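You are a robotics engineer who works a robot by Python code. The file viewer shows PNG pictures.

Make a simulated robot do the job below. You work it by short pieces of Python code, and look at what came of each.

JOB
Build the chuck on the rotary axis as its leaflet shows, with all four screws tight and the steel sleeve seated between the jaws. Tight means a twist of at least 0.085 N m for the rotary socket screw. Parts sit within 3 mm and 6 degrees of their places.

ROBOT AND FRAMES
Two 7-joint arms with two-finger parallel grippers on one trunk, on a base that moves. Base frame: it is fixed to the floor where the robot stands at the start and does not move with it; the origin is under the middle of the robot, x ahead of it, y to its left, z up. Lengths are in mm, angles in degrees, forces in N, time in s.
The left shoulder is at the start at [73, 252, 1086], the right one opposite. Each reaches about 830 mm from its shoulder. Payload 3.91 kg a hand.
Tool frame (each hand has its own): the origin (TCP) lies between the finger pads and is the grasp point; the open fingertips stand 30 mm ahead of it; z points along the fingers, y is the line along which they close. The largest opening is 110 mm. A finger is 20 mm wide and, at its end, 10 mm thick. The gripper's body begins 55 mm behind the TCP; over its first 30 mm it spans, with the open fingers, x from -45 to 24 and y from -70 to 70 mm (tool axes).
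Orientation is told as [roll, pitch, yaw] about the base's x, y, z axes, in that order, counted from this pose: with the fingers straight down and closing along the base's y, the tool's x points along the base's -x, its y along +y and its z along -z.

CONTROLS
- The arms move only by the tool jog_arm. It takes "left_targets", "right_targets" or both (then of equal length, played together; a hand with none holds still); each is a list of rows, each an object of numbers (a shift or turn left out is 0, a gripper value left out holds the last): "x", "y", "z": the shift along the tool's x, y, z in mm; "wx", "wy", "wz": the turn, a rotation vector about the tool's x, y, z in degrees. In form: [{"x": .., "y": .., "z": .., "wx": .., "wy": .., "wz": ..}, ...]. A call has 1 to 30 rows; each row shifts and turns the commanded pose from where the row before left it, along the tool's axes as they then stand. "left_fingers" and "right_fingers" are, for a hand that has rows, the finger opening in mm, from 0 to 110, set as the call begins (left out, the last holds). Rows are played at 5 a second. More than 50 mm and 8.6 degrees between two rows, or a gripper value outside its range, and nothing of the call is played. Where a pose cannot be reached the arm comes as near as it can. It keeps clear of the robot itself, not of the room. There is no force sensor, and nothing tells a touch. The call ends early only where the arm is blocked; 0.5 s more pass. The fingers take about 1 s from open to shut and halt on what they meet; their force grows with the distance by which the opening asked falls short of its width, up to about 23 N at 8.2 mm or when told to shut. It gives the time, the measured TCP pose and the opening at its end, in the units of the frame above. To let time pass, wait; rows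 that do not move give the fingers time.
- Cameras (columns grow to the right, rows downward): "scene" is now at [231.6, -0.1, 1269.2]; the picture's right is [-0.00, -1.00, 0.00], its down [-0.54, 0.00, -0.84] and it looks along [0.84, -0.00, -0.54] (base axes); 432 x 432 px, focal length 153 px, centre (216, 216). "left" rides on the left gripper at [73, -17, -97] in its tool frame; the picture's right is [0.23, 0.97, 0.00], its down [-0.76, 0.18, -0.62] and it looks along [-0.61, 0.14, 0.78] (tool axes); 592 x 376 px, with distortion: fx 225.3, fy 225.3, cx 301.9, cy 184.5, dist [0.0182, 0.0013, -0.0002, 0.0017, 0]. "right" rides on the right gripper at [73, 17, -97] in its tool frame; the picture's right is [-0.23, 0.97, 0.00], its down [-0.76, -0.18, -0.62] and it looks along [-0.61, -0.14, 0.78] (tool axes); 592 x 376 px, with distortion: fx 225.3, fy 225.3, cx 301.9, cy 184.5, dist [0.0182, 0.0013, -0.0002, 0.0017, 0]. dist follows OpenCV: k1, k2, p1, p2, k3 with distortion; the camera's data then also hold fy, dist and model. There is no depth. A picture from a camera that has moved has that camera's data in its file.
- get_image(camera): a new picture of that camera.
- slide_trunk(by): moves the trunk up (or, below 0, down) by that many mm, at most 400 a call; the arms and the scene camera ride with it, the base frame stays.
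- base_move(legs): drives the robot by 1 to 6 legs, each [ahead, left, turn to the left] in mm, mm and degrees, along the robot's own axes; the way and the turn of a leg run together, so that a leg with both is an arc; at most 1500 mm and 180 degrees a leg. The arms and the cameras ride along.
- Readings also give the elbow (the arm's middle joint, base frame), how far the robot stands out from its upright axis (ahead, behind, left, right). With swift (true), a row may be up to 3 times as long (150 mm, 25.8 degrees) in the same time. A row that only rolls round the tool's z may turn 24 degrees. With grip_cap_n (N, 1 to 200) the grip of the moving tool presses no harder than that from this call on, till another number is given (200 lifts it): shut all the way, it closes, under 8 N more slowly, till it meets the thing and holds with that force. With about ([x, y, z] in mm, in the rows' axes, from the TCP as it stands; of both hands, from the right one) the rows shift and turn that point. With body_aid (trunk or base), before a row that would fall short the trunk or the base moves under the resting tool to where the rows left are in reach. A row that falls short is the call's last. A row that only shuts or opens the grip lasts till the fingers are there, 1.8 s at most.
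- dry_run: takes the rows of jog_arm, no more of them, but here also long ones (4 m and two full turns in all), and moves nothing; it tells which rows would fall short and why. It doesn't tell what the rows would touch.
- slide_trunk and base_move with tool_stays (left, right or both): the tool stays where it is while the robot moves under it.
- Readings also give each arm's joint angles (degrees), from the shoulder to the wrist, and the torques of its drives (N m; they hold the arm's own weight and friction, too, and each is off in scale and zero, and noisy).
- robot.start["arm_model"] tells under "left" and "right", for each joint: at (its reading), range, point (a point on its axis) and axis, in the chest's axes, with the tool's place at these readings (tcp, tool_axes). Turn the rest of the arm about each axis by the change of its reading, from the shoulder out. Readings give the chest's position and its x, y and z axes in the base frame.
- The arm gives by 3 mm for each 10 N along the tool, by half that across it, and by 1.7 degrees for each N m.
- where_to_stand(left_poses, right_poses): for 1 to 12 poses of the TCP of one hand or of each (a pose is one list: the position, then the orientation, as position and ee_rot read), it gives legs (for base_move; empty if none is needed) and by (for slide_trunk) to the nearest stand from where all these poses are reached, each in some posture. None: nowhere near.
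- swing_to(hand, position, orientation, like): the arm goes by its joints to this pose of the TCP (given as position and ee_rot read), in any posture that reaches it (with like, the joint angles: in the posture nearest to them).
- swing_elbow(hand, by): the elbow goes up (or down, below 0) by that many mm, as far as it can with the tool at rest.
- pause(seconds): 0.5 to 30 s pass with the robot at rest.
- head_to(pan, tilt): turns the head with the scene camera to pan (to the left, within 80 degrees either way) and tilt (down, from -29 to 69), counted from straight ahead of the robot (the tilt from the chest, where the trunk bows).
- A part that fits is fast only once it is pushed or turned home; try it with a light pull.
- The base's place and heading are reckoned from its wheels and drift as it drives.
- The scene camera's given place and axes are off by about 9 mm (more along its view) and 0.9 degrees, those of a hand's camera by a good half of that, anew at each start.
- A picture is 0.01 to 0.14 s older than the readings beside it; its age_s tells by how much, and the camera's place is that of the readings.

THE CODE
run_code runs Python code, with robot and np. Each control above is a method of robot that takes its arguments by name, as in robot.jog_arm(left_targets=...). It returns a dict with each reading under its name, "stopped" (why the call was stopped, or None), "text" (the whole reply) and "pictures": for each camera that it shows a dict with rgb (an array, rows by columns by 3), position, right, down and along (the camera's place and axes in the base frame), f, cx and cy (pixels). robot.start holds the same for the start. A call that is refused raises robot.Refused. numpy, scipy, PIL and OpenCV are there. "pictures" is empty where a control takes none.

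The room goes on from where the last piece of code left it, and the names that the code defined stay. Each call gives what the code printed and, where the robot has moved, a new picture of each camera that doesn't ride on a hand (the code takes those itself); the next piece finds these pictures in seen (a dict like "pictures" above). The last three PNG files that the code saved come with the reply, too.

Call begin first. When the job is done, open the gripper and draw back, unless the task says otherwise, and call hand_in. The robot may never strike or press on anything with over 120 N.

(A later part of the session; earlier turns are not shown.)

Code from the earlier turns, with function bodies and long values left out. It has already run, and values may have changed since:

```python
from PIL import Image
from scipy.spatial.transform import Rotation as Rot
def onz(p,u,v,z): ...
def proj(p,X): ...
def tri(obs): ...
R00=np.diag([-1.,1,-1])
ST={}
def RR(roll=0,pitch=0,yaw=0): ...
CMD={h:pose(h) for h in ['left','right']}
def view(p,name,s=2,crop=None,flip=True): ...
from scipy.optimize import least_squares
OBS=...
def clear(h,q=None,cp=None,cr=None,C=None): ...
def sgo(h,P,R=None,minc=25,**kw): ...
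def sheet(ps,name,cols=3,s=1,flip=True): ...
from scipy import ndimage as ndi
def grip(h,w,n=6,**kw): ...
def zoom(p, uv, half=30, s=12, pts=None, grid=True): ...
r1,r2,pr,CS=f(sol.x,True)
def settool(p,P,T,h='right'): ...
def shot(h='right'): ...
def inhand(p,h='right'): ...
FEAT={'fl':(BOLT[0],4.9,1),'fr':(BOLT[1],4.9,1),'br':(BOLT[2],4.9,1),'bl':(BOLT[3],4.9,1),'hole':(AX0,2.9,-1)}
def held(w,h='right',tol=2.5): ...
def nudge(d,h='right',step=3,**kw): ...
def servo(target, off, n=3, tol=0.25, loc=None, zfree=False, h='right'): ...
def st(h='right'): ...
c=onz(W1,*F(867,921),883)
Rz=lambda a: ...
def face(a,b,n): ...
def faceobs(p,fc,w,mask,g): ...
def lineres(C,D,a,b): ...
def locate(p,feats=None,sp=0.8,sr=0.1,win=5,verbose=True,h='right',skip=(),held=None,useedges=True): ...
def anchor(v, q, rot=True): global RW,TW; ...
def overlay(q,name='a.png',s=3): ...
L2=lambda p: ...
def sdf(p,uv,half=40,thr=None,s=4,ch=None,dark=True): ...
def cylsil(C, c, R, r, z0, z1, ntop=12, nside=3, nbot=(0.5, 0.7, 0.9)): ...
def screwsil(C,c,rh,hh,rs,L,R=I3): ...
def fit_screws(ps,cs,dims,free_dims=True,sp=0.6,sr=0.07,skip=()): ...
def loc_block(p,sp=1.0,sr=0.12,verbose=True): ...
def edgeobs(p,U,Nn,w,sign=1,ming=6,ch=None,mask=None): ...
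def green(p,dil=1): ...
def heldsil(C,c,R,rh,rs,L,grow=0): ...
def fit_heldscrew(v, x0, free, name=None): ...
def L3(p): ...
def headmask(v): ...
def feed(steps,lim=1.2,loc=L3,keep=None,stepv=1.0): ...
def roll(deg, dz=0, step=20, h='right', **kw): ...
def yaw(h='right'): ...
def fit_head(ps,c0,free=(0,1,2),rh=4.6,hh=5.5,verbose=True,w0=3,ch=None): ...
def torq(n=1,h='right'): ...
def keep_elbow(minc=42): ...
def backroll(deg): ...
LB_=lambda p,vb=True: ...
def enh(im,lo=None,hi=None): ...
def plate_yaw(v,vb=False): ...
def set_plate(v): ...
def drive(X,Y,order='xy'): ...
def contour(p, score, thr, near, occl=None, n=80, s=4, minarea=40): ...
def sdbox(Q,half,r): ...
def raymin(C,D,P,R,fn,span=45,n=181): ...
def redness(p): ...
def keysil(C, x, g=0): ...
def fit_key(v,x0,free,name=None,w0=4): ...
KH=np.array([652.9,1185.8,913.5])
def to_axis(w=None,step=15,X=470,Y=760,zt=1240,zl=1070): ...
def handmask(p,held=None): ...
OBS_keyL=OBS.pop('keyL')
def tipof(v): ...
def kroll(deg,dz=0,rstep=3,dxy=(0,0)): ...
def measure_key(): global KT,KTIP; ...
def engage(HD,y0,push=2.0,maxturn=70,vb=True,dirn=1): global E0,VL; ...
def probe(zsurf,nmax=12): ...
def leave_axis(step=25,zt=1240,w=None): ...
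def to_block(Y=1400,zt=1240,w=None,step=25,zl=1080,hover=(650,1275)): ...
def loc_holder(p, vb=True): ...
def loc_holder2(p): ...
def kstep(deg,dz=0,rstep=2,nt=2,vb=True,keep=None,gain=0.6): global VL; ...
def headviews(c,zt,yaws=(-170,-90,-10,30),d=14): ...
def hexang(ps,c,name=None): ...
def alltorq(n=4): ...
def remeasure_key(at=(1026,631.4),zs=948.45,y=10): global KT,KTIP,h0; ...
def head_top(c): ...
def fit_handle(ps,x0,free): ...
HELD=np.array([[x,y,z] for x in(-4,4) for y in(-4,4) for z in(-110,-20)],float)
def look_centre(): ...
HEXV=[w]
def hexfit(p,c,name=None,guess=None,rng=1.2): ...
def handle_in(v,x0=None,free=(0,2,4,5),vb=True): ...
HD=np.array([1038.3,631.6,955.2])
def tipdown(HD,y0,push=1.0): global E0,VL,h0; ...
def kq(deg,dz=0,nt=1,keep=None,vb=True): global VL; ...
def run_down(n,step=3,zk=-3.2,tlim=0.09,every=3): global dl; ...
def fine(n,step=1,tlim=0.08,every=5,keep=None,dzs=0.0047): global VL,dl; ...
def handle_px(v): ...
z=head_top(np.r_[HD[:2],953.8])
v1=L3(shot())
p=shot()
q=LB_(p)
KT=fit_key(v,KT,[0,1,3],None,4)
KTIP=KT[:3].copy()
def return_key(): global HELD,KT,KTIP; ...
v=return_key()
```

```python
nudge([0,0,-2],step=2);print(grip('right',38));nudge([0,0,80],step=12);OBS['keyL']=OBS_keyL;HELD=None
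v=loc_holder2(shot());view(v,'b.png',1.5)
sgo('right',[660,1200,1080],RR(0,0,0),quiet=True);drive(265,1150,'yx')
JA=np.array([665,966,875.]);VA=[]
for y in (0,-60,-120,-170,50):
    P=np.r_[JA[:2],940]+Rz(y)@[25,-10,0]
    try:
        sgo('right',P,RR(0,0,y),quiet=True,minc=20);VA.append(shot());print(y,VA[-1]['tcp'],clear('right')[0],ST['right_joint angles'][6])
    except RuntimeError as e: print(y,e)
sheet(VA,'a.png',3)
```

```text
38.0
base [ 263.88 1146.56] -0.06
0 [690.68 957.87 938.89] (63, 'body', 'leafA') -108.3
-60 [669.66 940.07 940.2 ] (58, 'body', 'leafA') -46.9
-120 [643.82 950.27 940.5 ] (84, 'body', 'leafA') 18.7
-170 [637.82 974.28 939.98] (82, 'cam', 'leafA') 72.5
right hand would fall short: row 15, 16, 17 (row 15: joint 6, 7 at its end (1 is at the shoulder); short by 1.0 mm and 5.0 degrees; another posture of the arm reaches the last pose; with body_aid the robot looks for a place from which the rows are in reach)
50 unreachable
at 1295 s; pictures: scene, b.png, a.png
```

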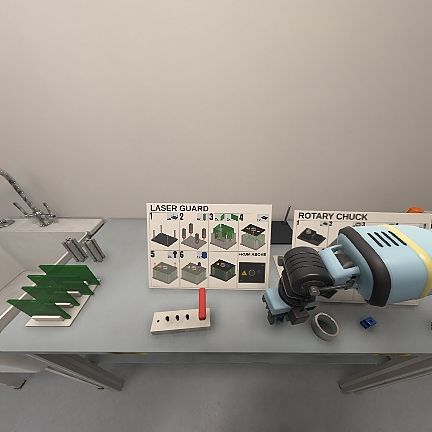

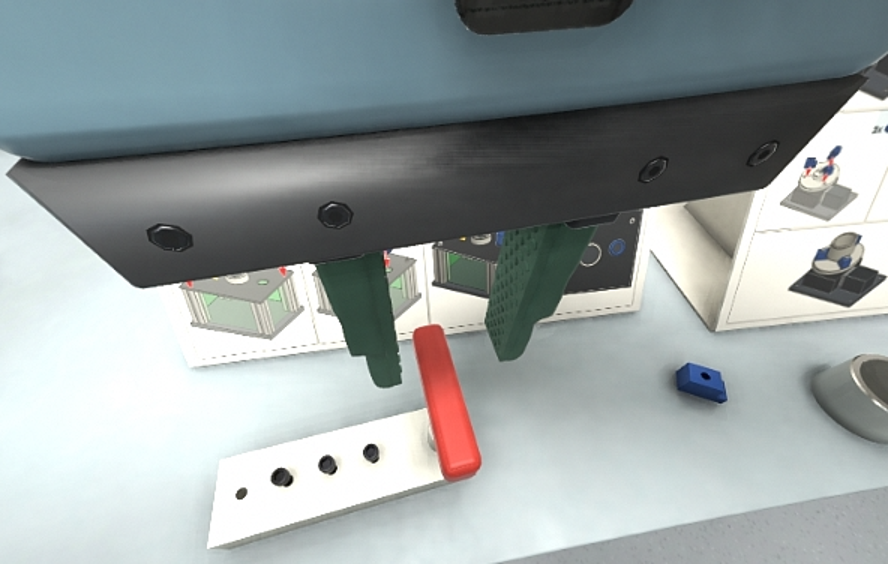

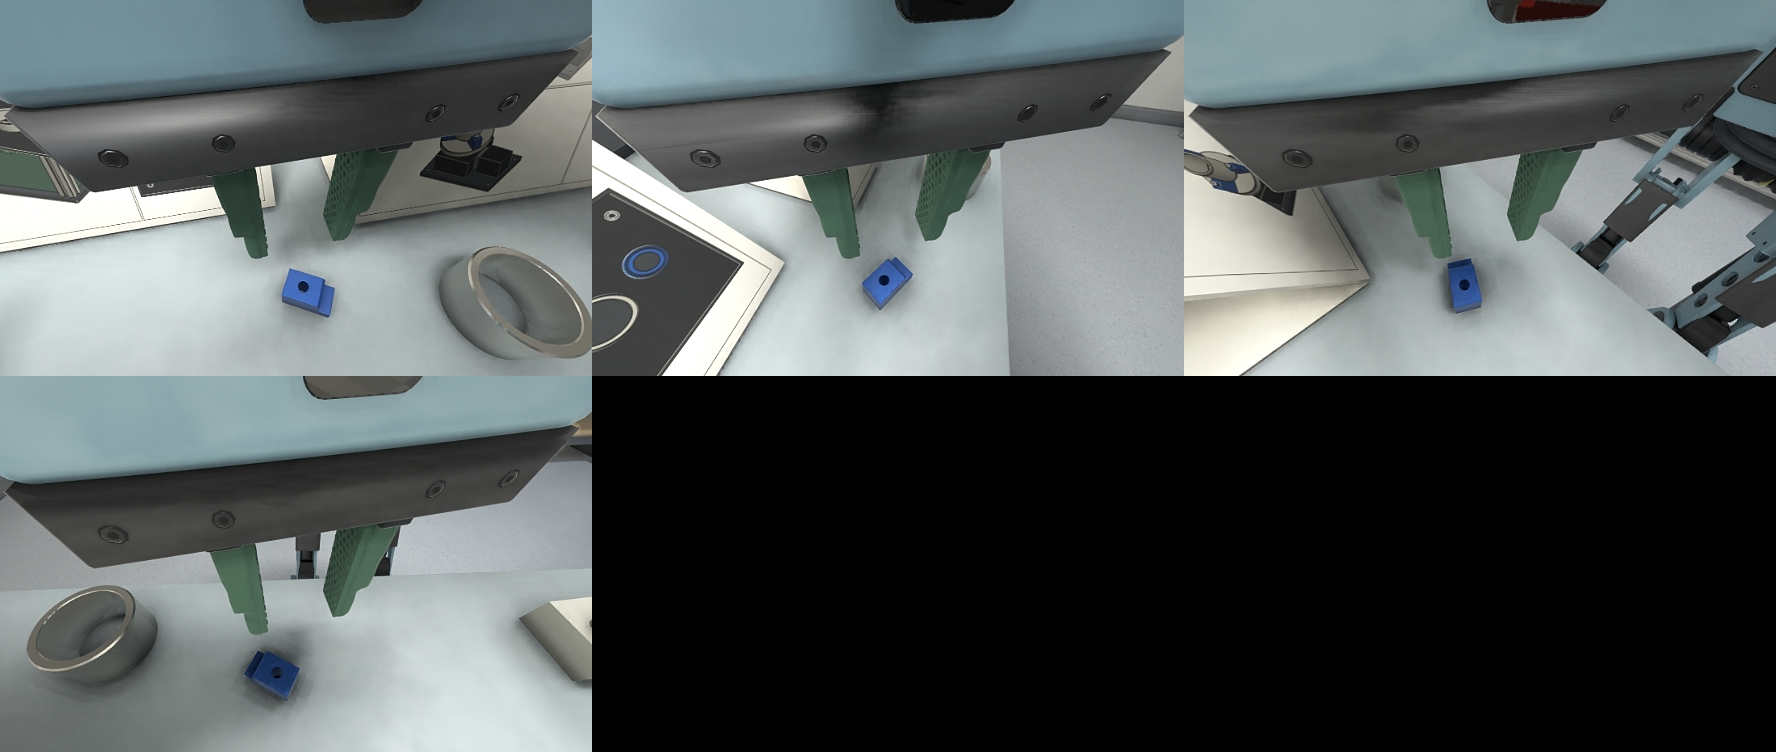

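```python
def blueness(p):
    im=np.array(p['rgb'],float);return (im[...,2]-im[...,0])/(im[...,2]+im[...,0]+15)*100
def gam(im,g=0.6): return (255*(im/255.)**g).astype('u1')
ims=[]
for p in VA:
    m=ndi.binary_opening(blueness(p)>28);m[150:]=False;m[:,:240]=False;m[:,360:]=False;yy,xx=np.nonzero(m);ims.append(gam(zoom(p,(xx.mean(),yy.mean()),36,12)))
sheet(ims,'a.png',2,flip=False)
```

```text
at 1295 s; pictures: a.png
```

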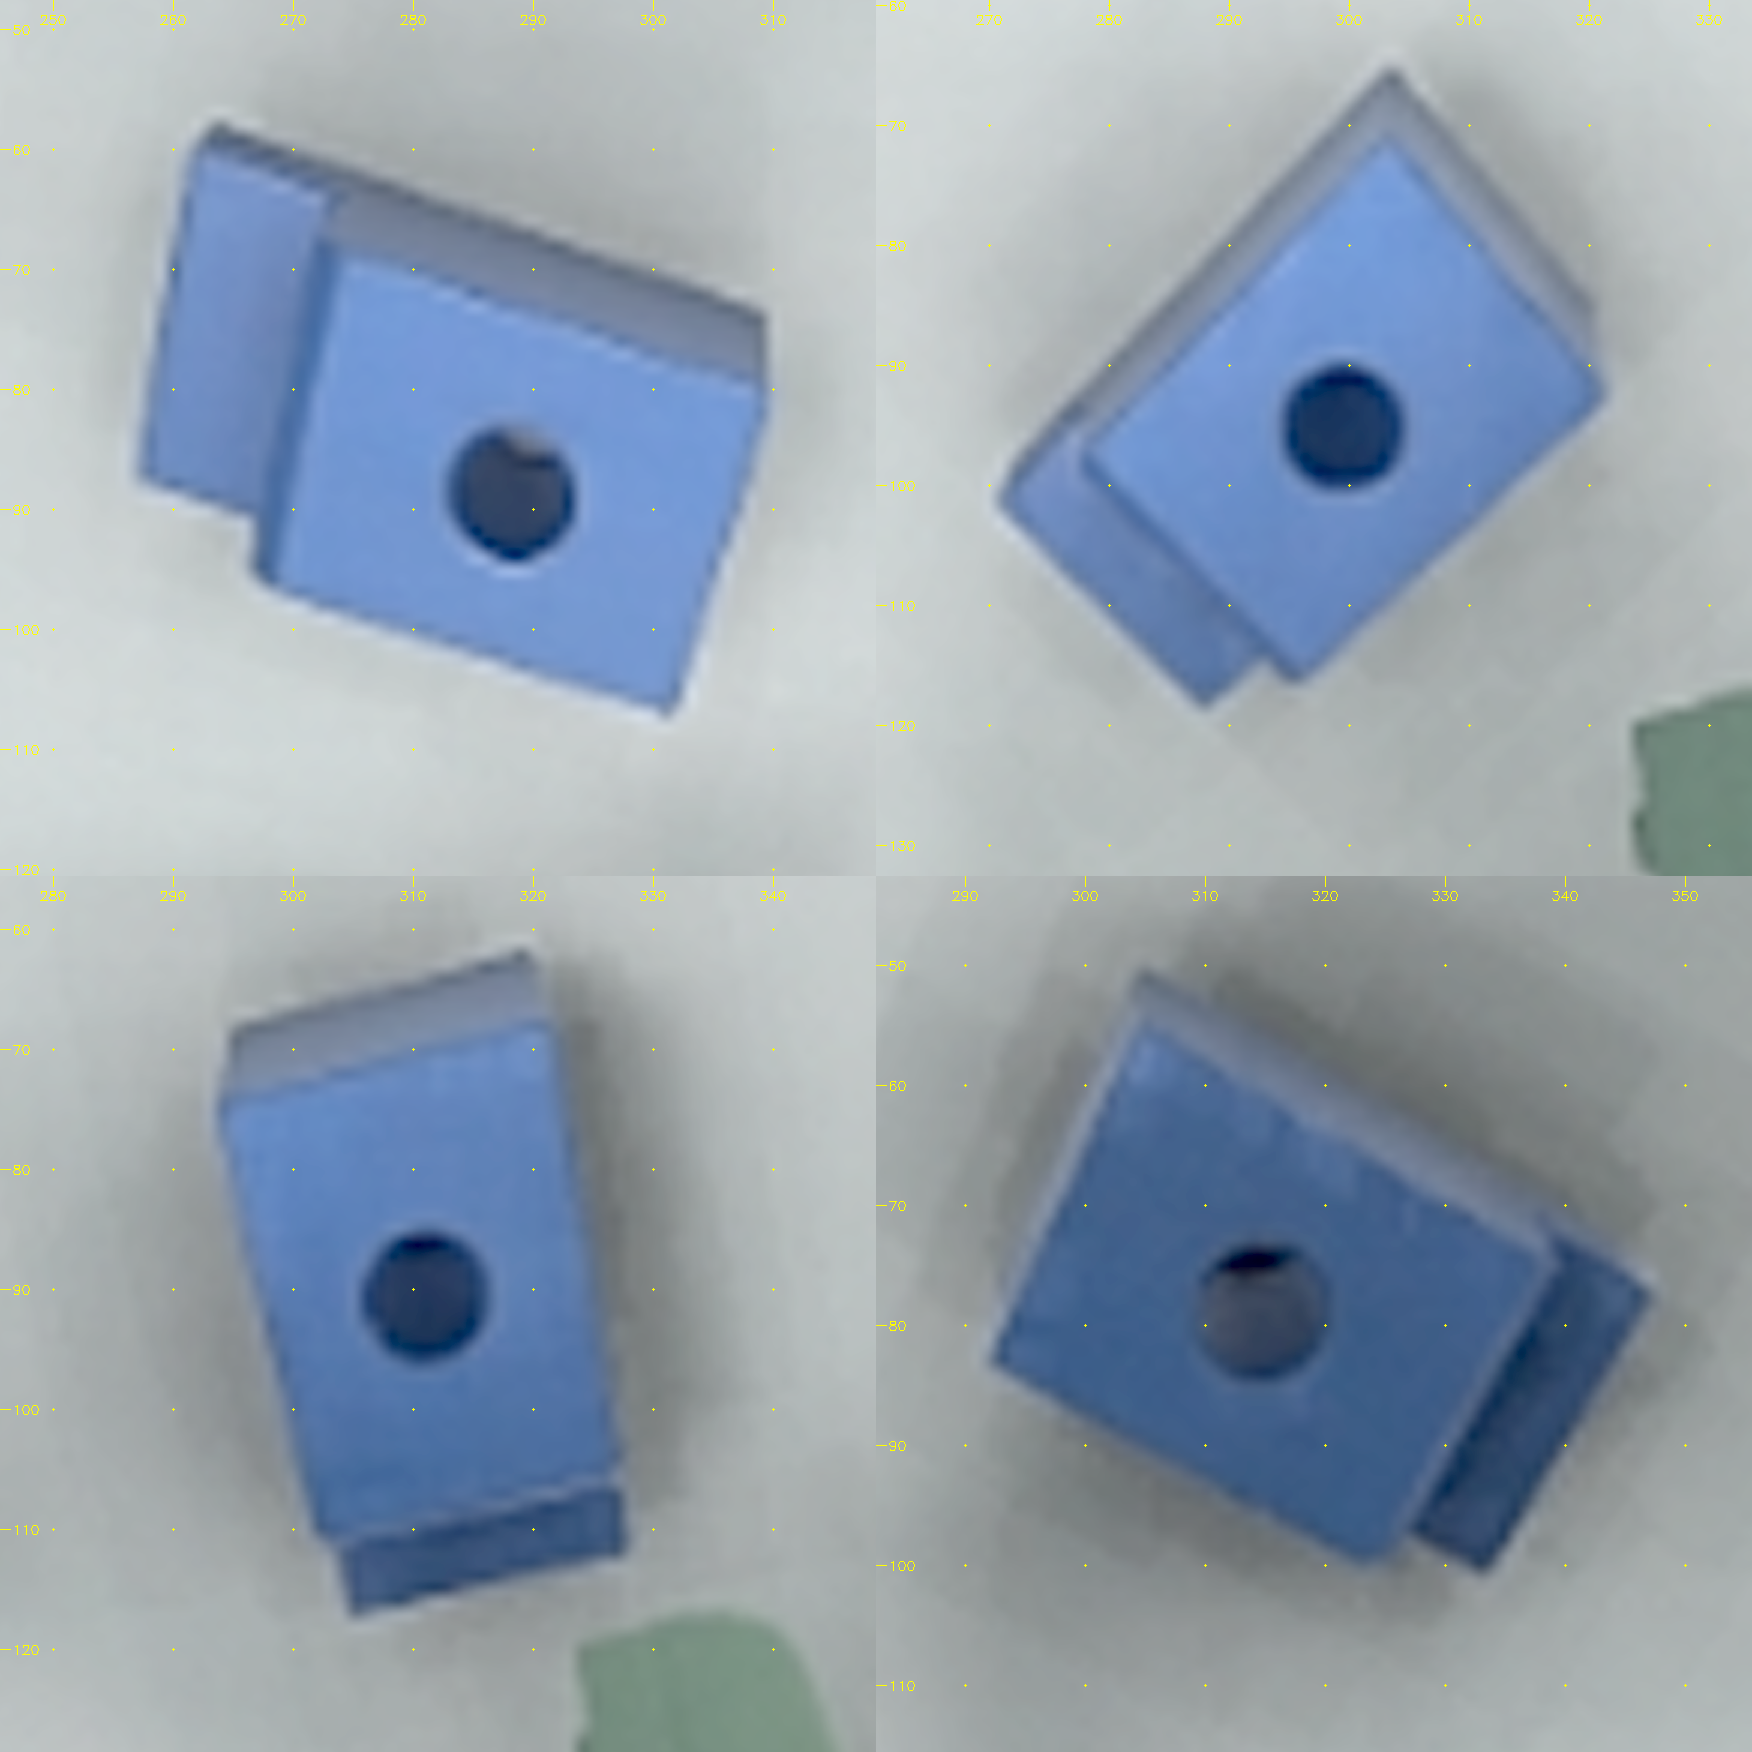

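```python
sgo('right',[650,966,990],RR(0,0,-90),quiet=True);sgo('right',[650,960,990],RR(0,0,-20),quiet=True)
VL2=[]
for y,off in ((-25,[-32,-17,0]),(20,[-32,-17,0])):
    P=np.r_[JA[:2],935]+Rz(y)@off
    try:
        sgo('right',P+[0,0,30],RR(0,-45,y),quiet=True,minc=20);sgo('right',P,RR(0,-45,y),quiet=True,minc=20);VL2.append(shot());print(y,VL2[-1]['position'],clear('right')[0],ST['right_joint angles'])
    except RuntimeError as e: print(y,e)
sheet([gam(zoom(p,proj(p,JA)[0],(40,28),11)) for p in VL2],'a.png',2);sheet(VL2,'b.png',2)
```

```text
-25 [ 538.78 1031.54  958.52] (112, 'body', 'keyL') [119.4, 22.7, -131.2, 141.1, -138.1, 99.2, -28.7]
right hand would fall short: row 2, 3, 4, 5, 6 (row 2: joint 4 at its end (1 is at the shoulder); short by 7.0 mm and 8.0 degrees; the last pose is in reach with the trunk moved by 50.0 mm; with body_aid the robot looks for a place from which the rows are in reach)
20 unreachable
at 1303 s; pictures: scene, a.png, b.png
```

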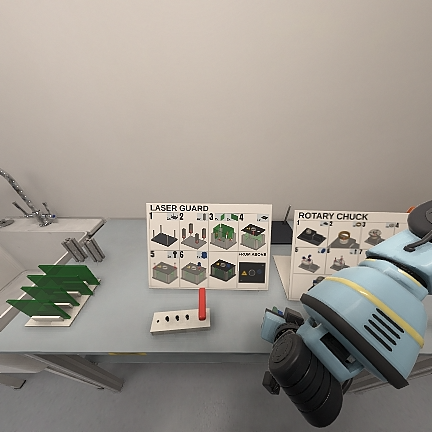

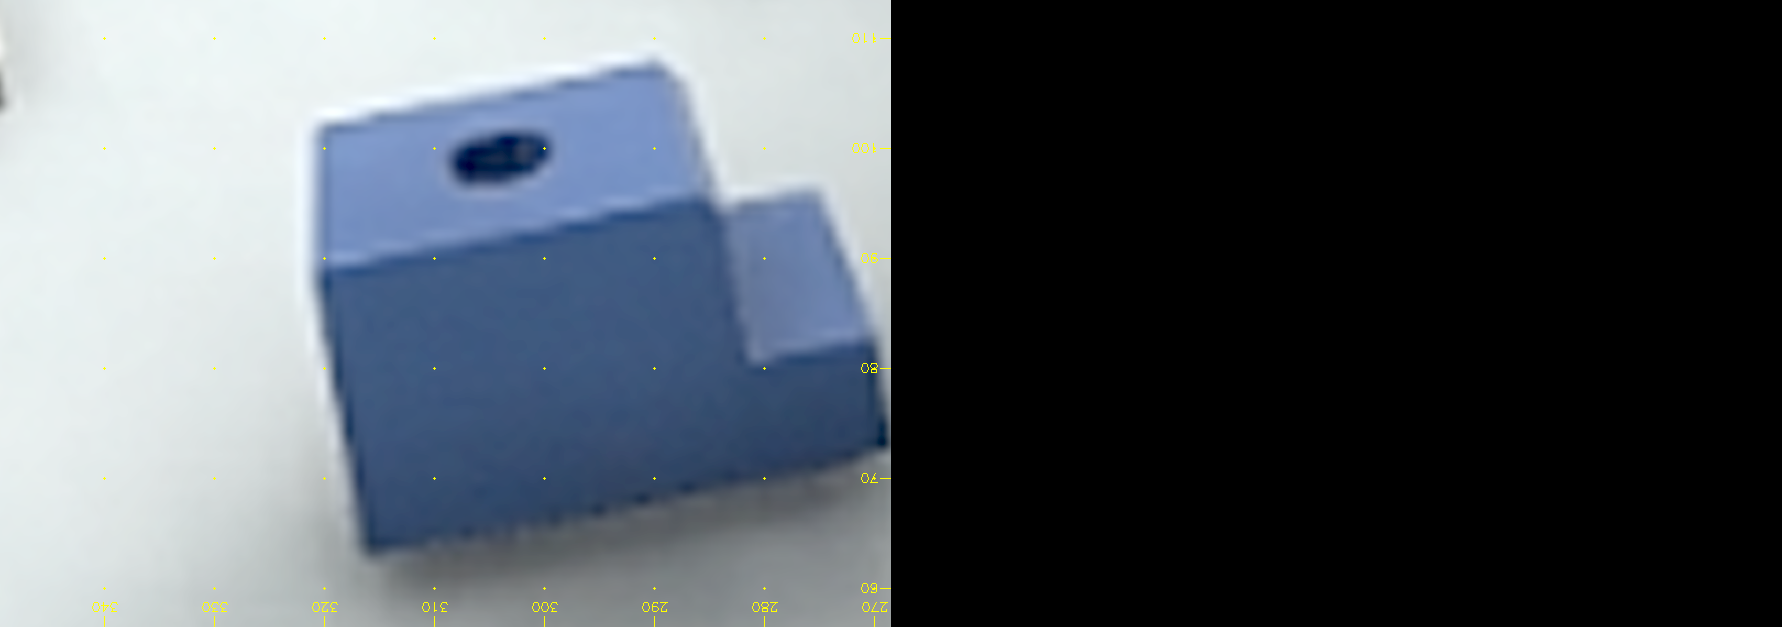

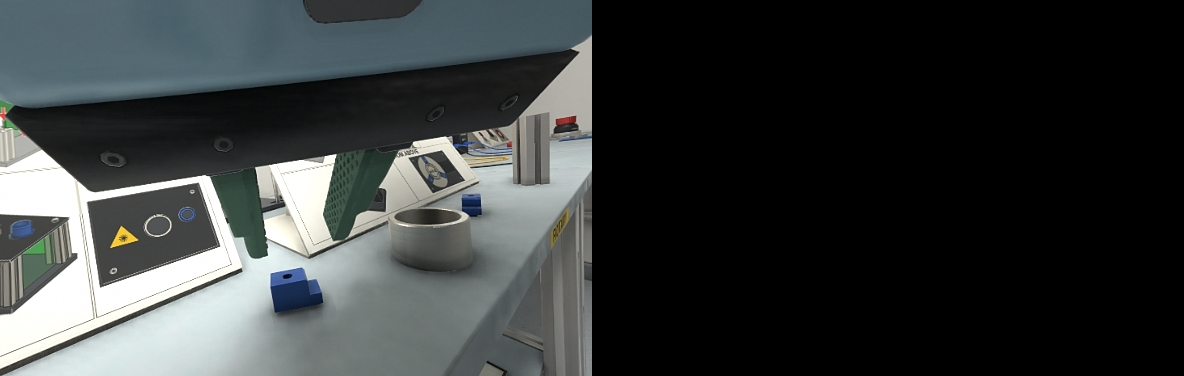

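```python
sgo('right',CMD['right'][0]+[0,0,50],quiet=True);sgo('right',[665,960,990],RR(0,0,-25),quiet=True)
# jaw frame: origin on the hole's axis in the body's underside, x outward (step at -x); D=[xo,xi,xs,w,H,hs,chamfer,hole r]
def jaw_pts(D,g=0.0):
    xo,xi,xs,w,H,hs,c,rh=D;P=[];T=[]
    def e(a,b,n=None):
        a=np.array(a,float);b=np.array(b,float);L=np.linalg.norm(b-a);n=n or 5
        for s in np.linspace(0.15,0.85,n): P.append(a+(b-a)*s);T.append((b-a)/L)
    prof=[(xo,0,6),(xo,H,7),(xi+c,H,0),(xi,H-c,4),(xi,hs,3),(xs,hs,3),(xs,0,9)]
    for i,(x,z,n) in enumerate(prof):
        x2,z2,_=prof[(i+1)%len(prof)]
        if n:
            for y in (-w,w): e((x,y,z),(x2,y,z2),n)
        if i not in (2,): e((x,-w,z),(x,w,z),6)
    for a in np.radians(np.arange(0,360,30)): P.append(np.array([rh*np.cos(a),rh*np.sin(a),H]));T.append(np.array([-np.sin(a),np.cos(a),0]))
    return np.array(P),np.array(T)
def jaw_sd(Q,D):
    xo,xi,xs,w,H,hs,c,rh=D
    a=np.maximum(sdbox(Q-[(xo+xi)/2,0,H/2],[(xo-xi)/2,w,H/2],0),((xi+c-Q[...,0])+(Q[...,2]-H))/2**.5);return np.minimum(a,sdbox(Q-[(xo+xs)/2,0,hs/2],[(xo-xs)/2,w,hs/2],0))
def coledge(p,U,Nn,w,ming=7):
    t=np.arange(-w-1,w+1.01,0.1);Q=U[:,None]+Nn[:,None]*t[None,:,None];im=np.array(p['rgb'],'f4')
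    G=np.sqrt(sum((ndi.gaussian_filter1d(ndi.map_coordinates(im[...,c],[Q[...,1],Q[...,0]],order=3,mode='nearest'),4,axis=1,order=1)*10)**2 for c in range(3))/3)
    Gw=G*np.exp(-0.5*(t/(w*1.1))**2);k=Gw[:,10:-10].argmax(1)+10;i=np.arange(len(U))
    for _ in range(4): k=np.clip(k+np.sign(G[i,k+1]-G[i,k-1]).astype(int)*((G[i,k+1]>G[i,k])|(G[i,k-1]>G[i,k])),10,len(t)-11)
    return Q[i,k],(k>10)&(k<len(t)-11)&(G[i,k]>ming)
def jaw_obs(p,P,R,D,w,mask=None,extra=None):
    Q,T=jaw_pts(D);X=P+Q@R.T;U=proj(p,X);Tn=proj(p,X+T@R.T*0.2)-U;Nn=np.c_[-Tn[:,1],Tn[:,0]];Nn/=np.linalg.norm(Nn,axis=1)[:,None]+1e-9
    C=(p['position']-P)@R;d=C-Q;d/=np.linalg.norm(d,axis=1)[:,None];vis=jaw_sd(Q[:,None]+d[:,None]*np.arange(1,40,1.)[None,:,None],D).min(1)>-0.02
    vis&=(U[:,0]>5)&(U[:,0]<586)&(U[:,1]>5)&(U[:,1]<370)
    m=handmask(p) if mask is None else mask;vis&=~m[U[:,1].clip(0,375).astype(int),U[:,0].clip(0,591).astype(int)]
    if extra is not None: vis&=extra(Q)
    E,ok=coledge(p,U,Nn,w);return E,Nn,ok&vis
def pr(x): return x[:3],Rz(x[5])@Rot.from_rotvec([x[3],x[4],0],degrees=True).as_matrix()
def fit_jaw(ps,x0,D0,free=(0,1,5),freeD=(),ws=(4,2,1.2),sp=0.0,mask=None,name=None,prior=(8,8,5,4,4,15),vb=True,extra=None):
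    x=np.array(x0,float);D=np.array(D0,float);free=list(free);freeD=list(freeD);n=len(ps);dc=np.zeros((n,3));x00=x.copy()
    cam=lambda p,d:dict(p,position=p['position']+d)
    for w in ws:
        Ob=[jaw_obs(cam(p,d),*pr(x),D,w,mask,extra) for p,d in zip(ps,dc)]
        def un(y):
            a=x.copy();b=D.copy();a[free]=y[:len(free)];b[freeD]=y[len(free):len(free)+len(freeD)];return a,b,(y[len(free)+len(freeD):].reshape(n,3) if sp else dc)
        def f(y):
            a,b,d=un(y);P,R=pr(a);X=P+jaw_pts(b)[0]@R.T
            return np.concatenate([((proj(cam(p,di),X)-E)*Nn).sum(1)[ok]/0.3 for p,di,(E,Nn,ok) in zip(ps,d,Ob)]+[((a-x00)/prior)[free],(b-D0)[freeD]/3]+([d.ravel()/sp] if sp else []))
        s=least_squares(f,np.r_[x[free],D[freeD],dc.ravel() if sp else []],loss='cauchy',f_scale=1.5 if w<3 else 5);x,D,dc=un(s.x)
    if vb: print('jaw',x,D if freeD else '','n',[int(o[2].sum()) for o in Ob],'mad px',(np.median(np.abs(s.fun))*0.3).round(2),'sd',np.sqrt(np.diag(np.linalg.inv(s.jac.T@s.jac)))[:len(free)])
    if name:
        P,R=pr(x);X=P+jaw_pts(D)[0]@R.T
        sheet([gam(zoom(p,proj(cam(p,d),P+R@[-3,0,10])[0],36,8,proj(cam(p,d),X)[o[2]],grid=False)) for p,d,o in zip(ps,dc,Ob)],name,min(n,3))
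    return x,D,dc
hA_=tri([(VA[0],288.25,88.7),(VA[1],299.5,95.2),(VA[2],311,90.7),(VA[3],314.8,78.9),(VL2[0],304,99.2)]);print(hA_)
c=hA_[0] if isinstance(hA_,tuple) else hA_
print([onz(VA[0],*uv,c[2])-c for uv in ((309.4,79.75),(301.5,107.25),(273.4,67.75),(268.2,96.5))])
```

```text
right hand would fall short: row 1 (row 1: joint 4 at its end (1 is at the shoulder); short by 11.0 mm and 0.0 degrees; the last pose is in reach with the trunk moved by 50.0 mm; with body_aid the robot looks for a place from which the rows are in reach)
Traceback (most recent call last):
  File "code149", line 1, in <module>
    sgo('right',CMD['right'][0]+[0,0,50],quiet=True);sgo('right',[665,960,990],RR(0,0,-25),quiet=True)
    ~~~^^^^^^^^^^^^^^^^^^^^^^^^^^^^^^^^^^^^^^^^^^^^^
  File "code29", line 12, in sgo
    r=go(h,P,R,**kw)
  File "code21", line 5, in go
    if 'every row is in reach' not in r['text']: print(r['text']); raise RuntimeError('unreachable')
                                                                   ^^^^^^^^^^^^^^^^^^^^^^^^^^^^^^^^^
RuntimeError: unreachable
at 1303 s; pictures: scene
```

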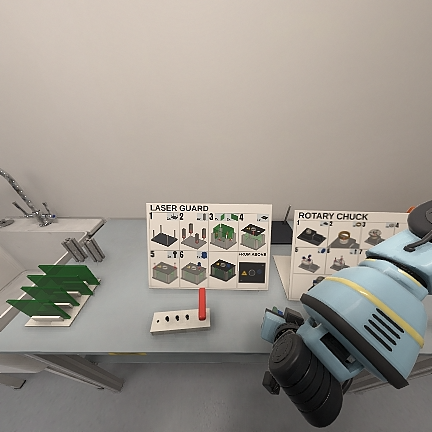

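```python
sgo('right',[665,960,985],RR(0,0,-25),quiet=True)
# jaw frame: origin on the hole's axis in the body's underside, x outward (step at -x); D=[xo,xi,xs,w,H,hs,chamfer,hole r]
def jaw_pts(D,g=0.0):
    xo,xi,xs,w,H,hs,c,rh=D;P=[];T=[]
    def e(a,b,n=None):
        a=np.array(a,float);b=np.array(b,float);L=np.linalg.norm(b-a);n=n or 5
        for s in np.linspace(0.15,0.85,n): P.append(a+(b-a)*s);T.append((b-a)/L)
    prof=[(xo,0,6),(xo,H,7),(xi+c,H,0),(xi,H-c,4),(xi,hs,3),(xs,hs,3),(xs,0,9)]
    for i,(x,z,n) in enumerate(prof):
        x2,z2,_=prof[(i+1)%len(prof)]
        if n:
            for y in (-w,w): e((x,y,z),(x2,y,z2),n)
        if i not in (3,): e((x,-w,z),(x,w,z),6)
    for a in np.radians(np.arange(0,360,30)): P.append(np.array([rh*np.cos(a),rh*np.sin(a),H]));T.append(np.array([-np.sin(a),np.cos(a),0]))
    return np.array(P),np.array(T)
def jaw_sd(Q,D):
    xo,xi,xs,w,H,hs,c,rh=D
    a=np.maximum(sdbox(Q-[(xo+xi)/2,0,H/2],[(xo-xi)/2,w,H/2],0),((xi+c-Q[...,0])+(Q[...,2]-H))/2**.5);return np.minimum(a,sdbox(Q-[(xo+xs)/2,0,hs/2],[(xo-xs)/2,w,hs/2],0))
def coledge(p,U,Nn,w,ming=7):
    t=np.arange(-w-1,w+1.01,0.1);Q=U[:,None]+Nn[:,None]*t[None,:,None];im=np.array(p['rgb'],'f4')
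    G=np.sqrt(sum((ndi.gaussian_filter1d(ndi.map_coordinates(im[...,c],[Q[...,1],Q[...,0]],order=3,mode='nearest'),4,axis=1,order=1)*10)**2 for c in range(3))/3)
    Gw=G*np.exp(-0.5*(t/(w*1.1))**2);k=Gw[:,10:-10].argmax(1)+10;i=np.arange(len(U))
    for _ in range(4): k=np.clip(k+np.sign(G[i,k+1]-G[i,k-1]).astype(int)*((G[i,k+1]>G[i,k])|(G[i,k-1]>G[i,k])),10,len(t)-11)
    return Q[i,k],(k>10)&(k<len(t)-11)&(G[i,k]>ming)
def jaw_obs(p,P,R,D,w,mask=None,extra=None):
    Q,T=jaw_pts(D);X=P+Q@R.T;U=proj(p,X);Tn=proj(p,X+T@R.T*0.2)-U;Nn=np.c_[-Tn[:,1],Tn[:,0]];Nn/=np.linalg.norm(Nn,axis=1)[:,None]+1e-9
    C=(p['position']-P)@R;d=C-Q;d/=np.linalg.norm(d,axis=1)[:,None];vis=jaw_sd(Q[:,None]+d[:,None]*np.arange(1,40,1.)[None,:,None],D).min(1)>-0.02
    vis&=(U[:,0]>5)&(U[:,0]<586)&(U[:,1]>5)&(U[:,1]<370)
    m=handmask(p) if mask is None else mask;vis&=~m[U[:,1].clip(0,375).astype(int),U[:,0].clip(0,591).astype(int)]
    if extra is not None: vis&=extra(Q)
    E,ok=coledge(p,U,Nn,w);return E,Nn,ok&vis
def pr(x): return x[:3],Rz(x[5])@Rot.from_rotvec([x[3],x[4],0],degrees=True).as_matrix()
def fit_jaw(ps,x0,D0,free=(0,1,5),freeD=(),ws=(4,2,1.2),sp=0.0,mask=None,name=None,prior=(8,8,5,4,4,15),vb=True,extra=None):
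    x=np.array(x0,float);D=np.array(D0,float);D0=D.copy();free=list(free);freeD=list(freeD);n=len(ps);dc=np.zeros((n,3));x00=x.copy()
    cam=lambda p,d:dict(p,position=p['position']+d)
    for w in ws:
        Ob=[jaw_obs(cam(p,d),*pr(x),D,w,mask,extra) for p,d in zip(ps,dc)]
        def un(y):
            a=x.copy();b=D.copy();a[free]=y[:len(free)];b[freeD]=y[len(free):len(free)+len(freeD)];return a,b,(y[len(free)+len(freeD):].reshape(n,3) if sp else dc)
        def f(y):
            a,b,d=un(y);P,R=pr(a);X=P+jaw_pts(b)[0]@R.T
            return np.concatenate([((proj(cam(p,di),X)-E)*Nn).sum(1)[ok]/0.3 for p,di,(E,Nn,ok) in zip(ps,d,Ob)]+[((a-x00)/prior)[free],(b-D0)[freeD]/3]+([d.ravel()/sp] if sp else []))
        s=least_squares(f,np.r_[x[free],D[freeD],dc.ravel() if sp else []],loss='cauchy',f_scale=1.5 if w<3 else 5);x,D,dc=un(s.x)
    if vb: print('jaw',x,D if freeD else '','n',[int(o[2].sum()) for o in Ob],'mad px',(np.median(np.abs(s.fun))*0.3).round(2),'sd',np.sqrt(np.diag(np.linalg.inv(s.jac.T@s.jac)))[:len(free)])
    if name:
        P,R=pr(x);X=P+jaw_pts(D)[0]@R.T
        sheet([gam(zoom(p,proj(cam(p,d),P+R@[-3,0,10])[0],36,8,proj(cam(p,d),X)[o[2]],grid=False)) for p,d,o in zip(ps,dc,Ob)],name,min(n,3))
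    return x,D,dc
c=onz(VA[0],288.25,88.7,884);print(c,onz(VA[1],299.5,95.2,884),onz(VA[2],311,90.7,884),onz(VA[3],314.8,78.9,884),onz(VL2[0],304,99.2,884))
print([onz(VA[0],*uv,884)-c for uv in ((309.4,79.75),(301.5,107.25),(273.4,67.75),(268.2,96.5))])
```

```text
[666.34 958.9  884.  ] [666.68 959.55 884.  ] [666.55 959.5  884.  ] [666.28 960.18 884.  ] [663.25 961.46 884.  ]
[array([-2.11, 14.08,  0.  ]), array([13.26,  5.49,  0.  ]), array([-13.46,  -5.53,   0.  ]), array([  1.71, -13.89,   0.  ])]
at 1305 s; pictures: scene
```

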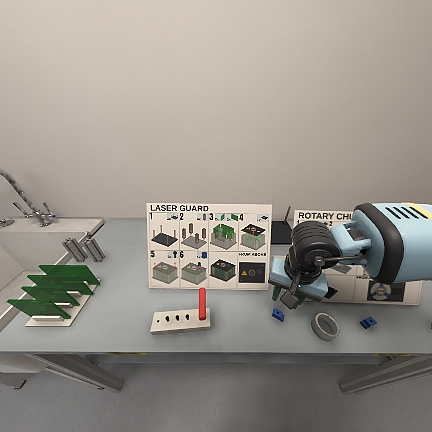

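```python
D0=[11.3,-11.5,-18.7,8.8,19.2,6.5,0.8,3.5]
xA,JD,dc=fit_jaw(VA+VL2,[666.5,959.6,863.5,0,0,60.7],D0,free=(0,1,2,5),freeD=range(8),ws=(4,3,2,1.2),sp=0.7,name='a.png');print(dc)
Image.fromarray(gam(zoom(VL2[0],(121,170),(25,20),16))[::-1,::-1]).save('b.png')
```

```text
jaw [666.39 959.33 863.94   0.     0.    59.76] [ 11.71 -12.74 -20.55   8.74  18.51   7.66   0.34   3.38] n [72, 76, 67, 79, 71] mad px 0.11 sd [0.39 0.49 0.87 0.12]
[[-0.22  0.73 -0.63]
 [-0.39  0.35  0.2 ]
 [ 0.06  0.09 -0.08]
 [ 0.58 -0.87  0.04]
 [ 0.05 -0.45  0.34]]
at 1305 s; pictures: a.png, b.png
```

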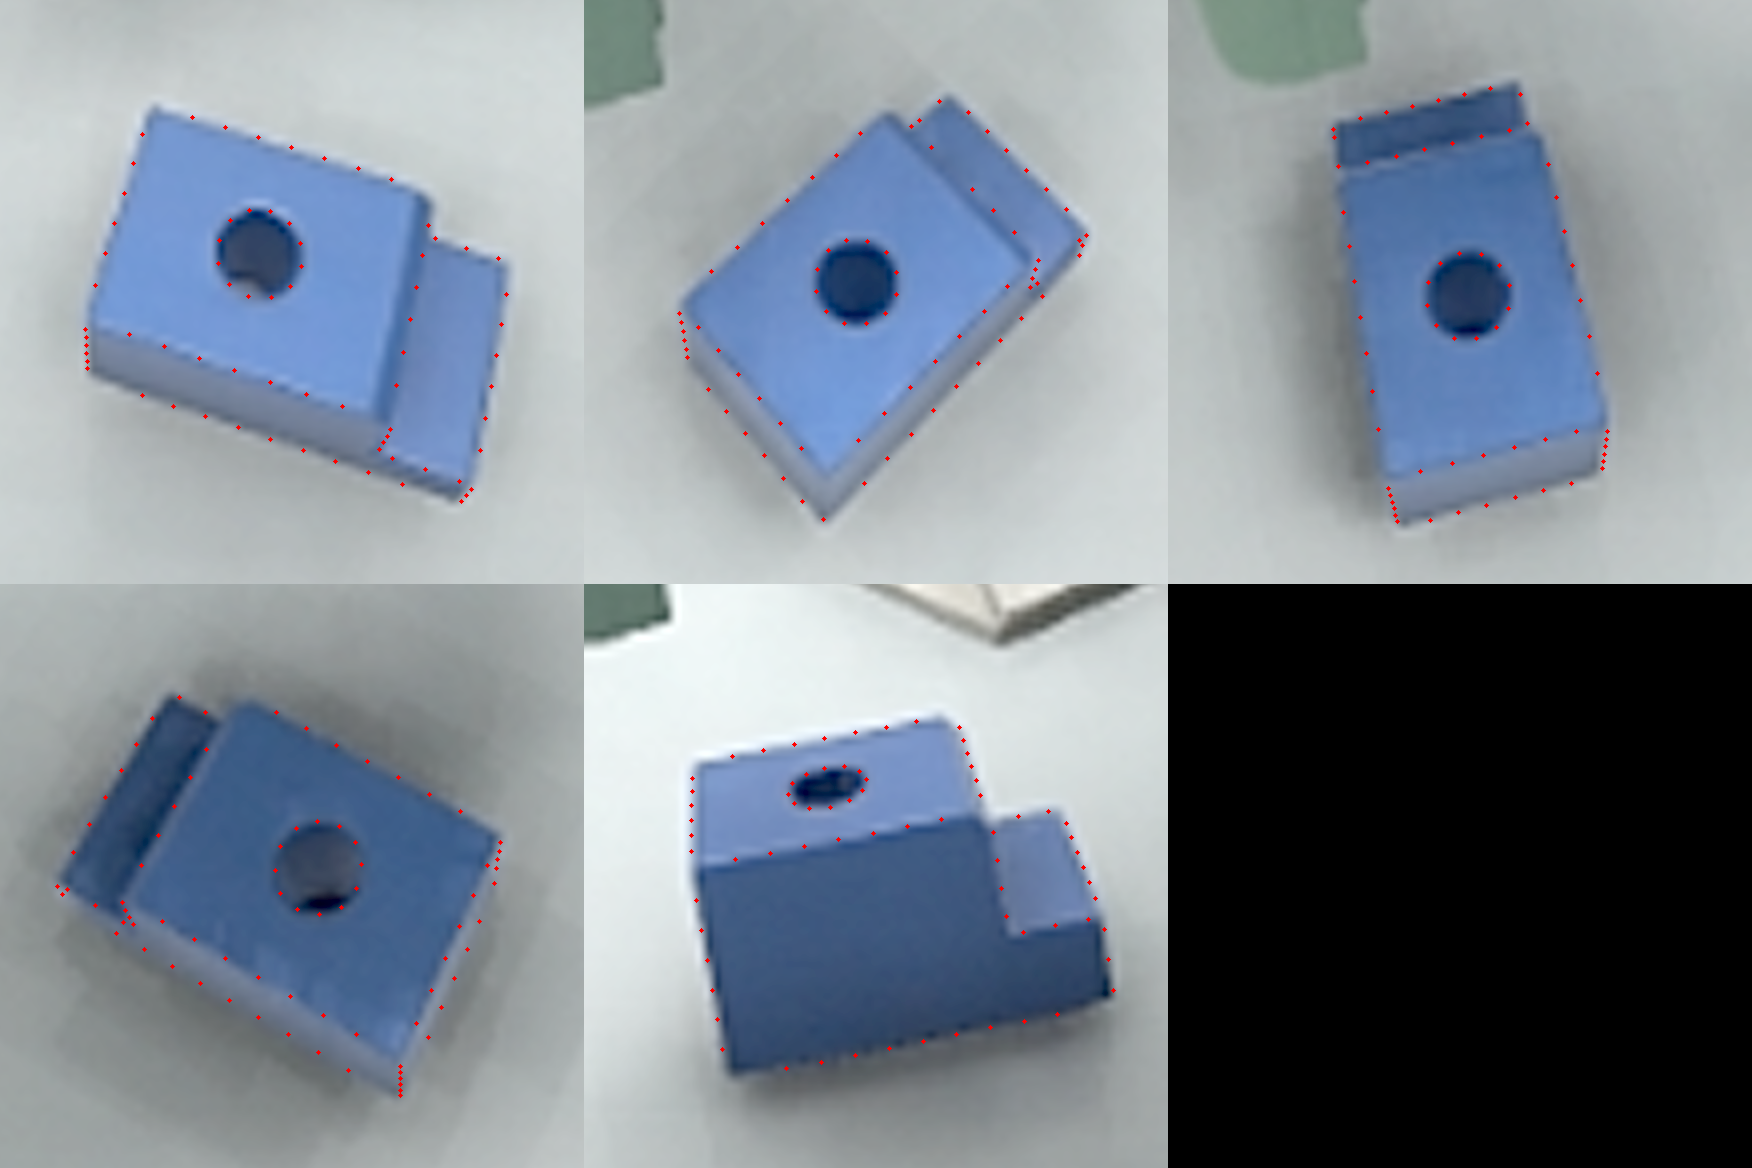

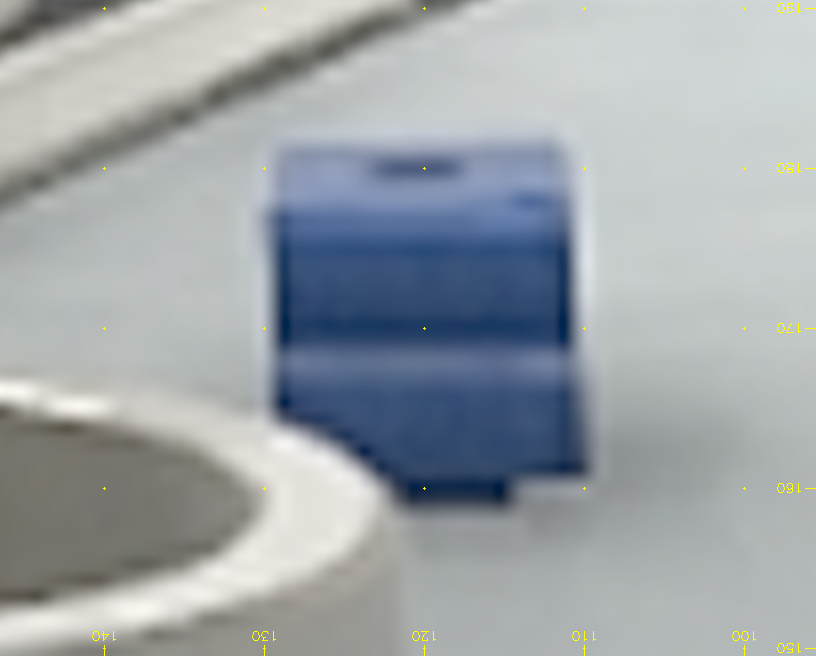

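```python
def loc_jaw(p,xJ,vb=False):
    x,_,_=fit_jaw([p],xJ,JD,free=(0,1,5),ws=(4,2,1.2),vb=vb);q=settool(p,p['tcp']+np.r_[xJ[:2]-x[:2],0],p['T']);q['jaw']=x;return q
def over_jaw(xJ,hy,w=36):
    R=RR(0,0,hy);P=np.array(xJ[:3])+Rz(xJ[5])@[-0.5,0,0]
    sgo('right',P+[0,0,75],R,quiet=True,grip=w,minc=15);v=servo(P+[0,0,62],[0,0,0],2,loc=lambda p:loc_jaw(p,xJ,True))
    v=servo(P+[0,0,34.3],[0,0,0],4,loc=lambda p:loc_jaw(p,xJ,True),tol=0.3,zfree=False) if False else v
    nudge([0,0,-27.7],step=6)
    v=servo(P+[0,0,34.3],[0,0,0],3,loc=lambda p:loc_jaw(p,xJ,True),tol=0.3,zfree=True);print(v['tcp'],CMD['right'][0]);return v
v=over_jaw(xA,xA[5]-180);view(v,'a.png',2)
```

```text
jaw [667.15 959.31 863.94   0.     0.    59.35]  n [76] mad px 0.12 sd [0.05 0.05 0.27]
   point [665.94 960.01 939.01] error [  0.2   -1.11 -13.07]
jaw [666.95 958.88 863.94   0.     0.    59.5 ]  n [75] mad px 0.13 sd [0.05 0.04 0.24]
   point [665.4  959.29 925.7 ] error [ 0.74 -0.4   0.23]
jaw [666.81 959.9  863.94   0.     0.    59.5 ]  n [78] mad px 0.18 sd [0.04 0.04 0.22]
   point [667.01 958.84 897.8 ] error [-0.88  0.06  0.44]
jaw [667.29 960.5  863.94   0.     0.    59.2 ]  n [77] mad px 0.2 sd [0.04 0.05 0.21]
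   point [665.25 959.08 897.65] error [ 0.88 -0.18  0.59]
jaw [667.25 960.46 863.94   0.     0.    59.47]  n [73] mad px 0.21 sd [0.04 0.05 0.24]
   point [665.31 959.08 897.75] error [ 0.82 -0.18  0.49]
[665.31 959.08 897.75] [666.34 957.67 898.17]
at 1312 s; pictures: scene, a.png
```

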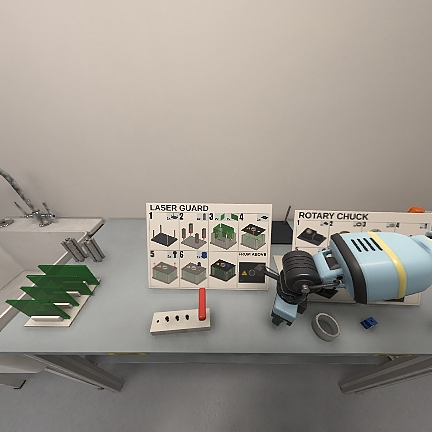

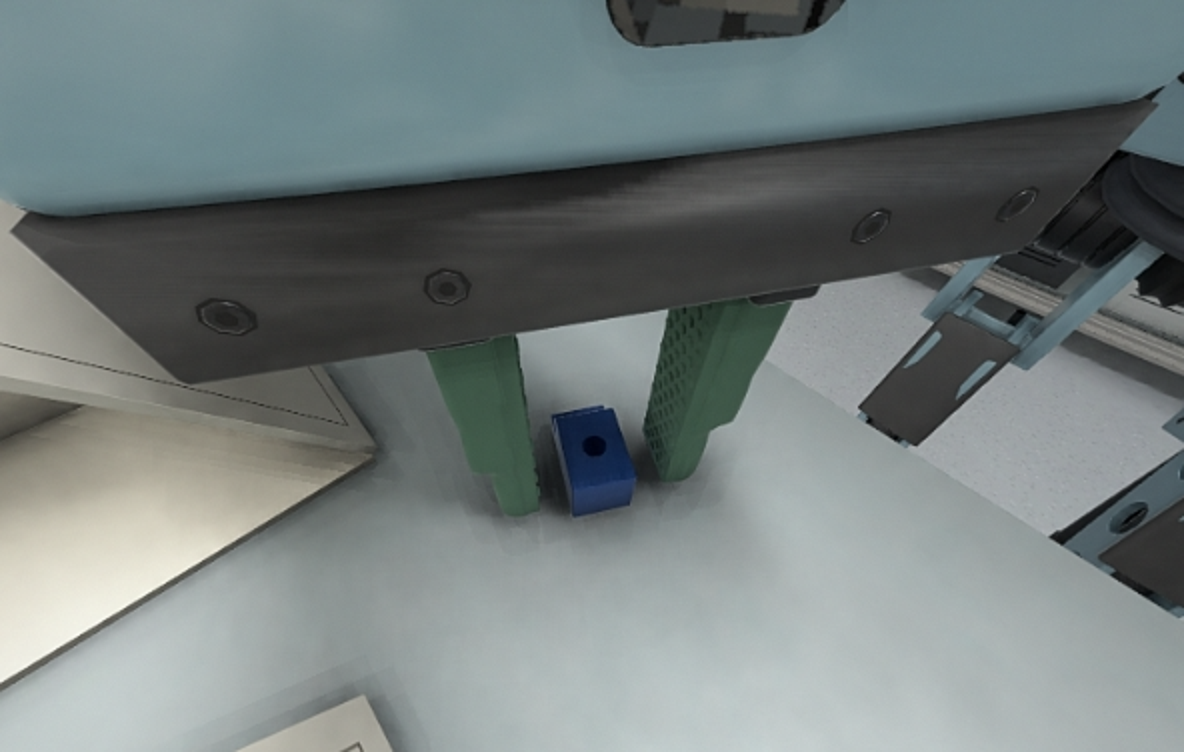

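```python
def jaw_in_hand(v,x0,name='b.png',free=(0,1,2,4,5)):
    hv=inhand(v);x,_,_=fit_jaw([hv],x0,JD,free=free,mask=green(hv,1),ws=(3,2,1.2),name=name,prior=(3,1,2,2,3,2));return x
def pick_jaw(xJ,v):
    print(grip('right',0,8));w=ST['right_grip_width'];z=shot()['tcp'][2]
    nudge([0,0,10],step=2);held(w,tol=1);nudge([0,0,30],step=6);held(w,tol=1)
    a=(xJ[5]-yaw()+90)%360-90;u=shot()
    return jaw_in_hand(u,[-0.5*np.cos(np.radians(a))*-1,0,xJ[2]-v['tcp'][2],0,0,round(a/180)*180]),u
JH,u=pick_jaw(xA,v);view(u,'a.png',2)
```

```text
17.4
jaw [ -0.58   0.26 -33.34   0.    -0.09 178.19]  n [43] mad px 0.23 sd [0.26 0.14 0.49 0.31 0.57]
at 1317 s; pictures: scene, b.png, a.png
```

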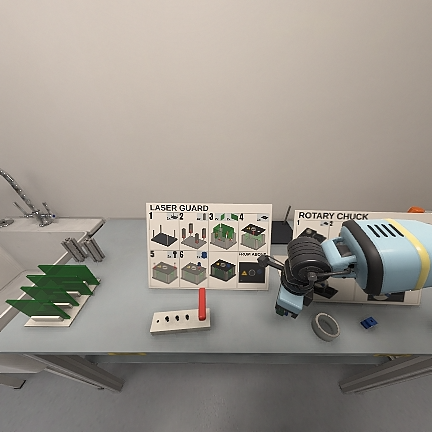

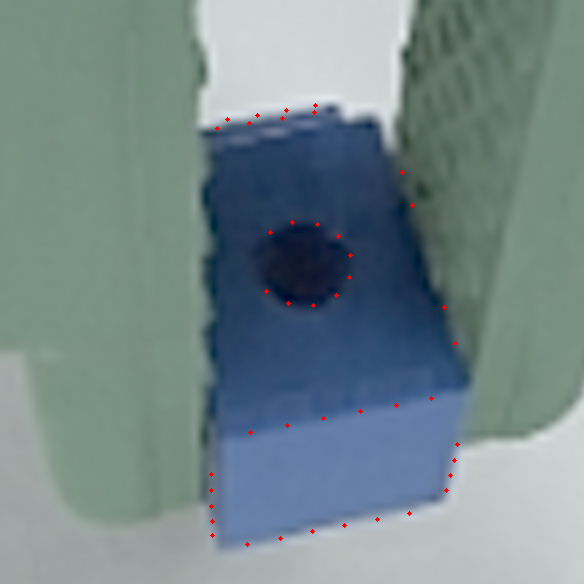

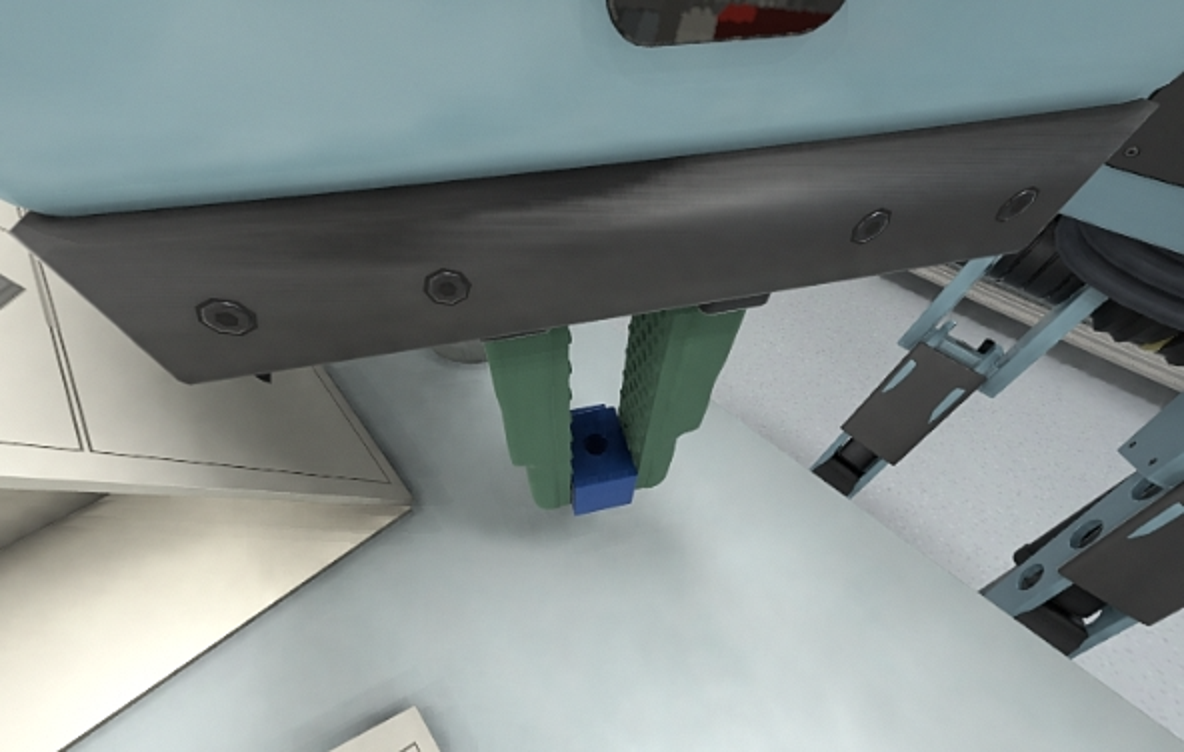

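```python
D1=JD.copy();D1[6]=1.8
xA,JD,dc=fit_jaw(VA+VL2,xA,D1,free=(0,1,2,5),freeD=range(8),ws=(1.2,1.0),sp=0.7)
JH=jaw_in_hand(u,[-0.6,0.2,-33.5,0,0,180],None,free=(0,1,2))
def jaw_held(JH):
    P,R=pr(JH);return np.array([P+R@[x,y,z] for x in (JD[2],JD[0]) for y in (-9,9) for z in (-3,JD[4])])
HELD=jaw_held(JH)
v=to_axis(w=17.4,zt=1245,zl=1060);held(17.4)
JH=jaw_in_hand(shot(),JH,None,free=(0,1,2))
print(FEAT);view(v,'a.png',2)
```

```text
jaw [666.61 959.18 863.6    0.     0.    59.71] [ 11.76 -12.77 -20.58   8.76  18.53   7.68   1.59   3.38] n [72, 76, 63, 43, 68] mad px 0.13 sd [0.35 0.42 0.81 0.14]
jaw [  0.22   0.07 -35.     0.     0.   180.  ]  n [47] mad px 0.2 sd [0.21 0.12 0.4 ]
base [466.33 760.7 ] -0.16
locate ['fr'] edges [25, 5, 11, 26, 27] corr [ 4.02 -3.92 -0.05  0.02 -0.   -0.14] sd [0.76 0.8  0.37] maxres 0.03 tcp [1030.34  587.19 1061.53] tcp-cmd [ 2.34 -2.81  1.53]
locate ['fr'] edges [23, 5, 11, 26, 27] corr [ 0.08  0.03  0.02 -0.    0.02 -0.01] sd [0.57 0.61 0.32] maxres 0.03 tcp [1030.42  587.22 1061.56] tcp-cmd [ 2.42 -2.78  1.56]
anchored by [ 4.1  -3.89  0.  ] -0.14
  elbow [ 797.37  405.76 1344.1 ] q [138.8, 20.9, -130.6, 80.7, -55.8, 69.4, -136.9] [(73, 'cam', 'leafA'), (82, 'wrist', 'wall'), (86, 'body', 'wall')]
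jaw [ -0.67   0.43 -33.58   0.     0.   180.  ]  n [47] mad px 0.28 sd [0.27 0.11 0.5 ]
{'fl': (array([988.42, 687.54, 871.16]), 4.9, 1), 'fr': (array([994.36, 512.74, 871.16]), 4.9, 1), 'br': (array([1089.59,  515.74,  871.16]), 4.9, 1), 'bl': (array([1083.58,  690.65,  871.16]), 4.9, 1), 'L': (array([1038.39,  618.57,  948.45]), 4.4, -1), 'S': (array([1037.75,  643.56,  948.44]), 3.4, -1), 'h1': (array([1080.95,  632.36,  934.26]), 2.8, -1), 'h2': (array([1017.78,  593.58,  934.26]), 2.8, -1), 'h3': (array([1015.69,  667.6 ,  934.26]), 2.8, -1)}
at 1335 s; pictures: scene, a.png
```

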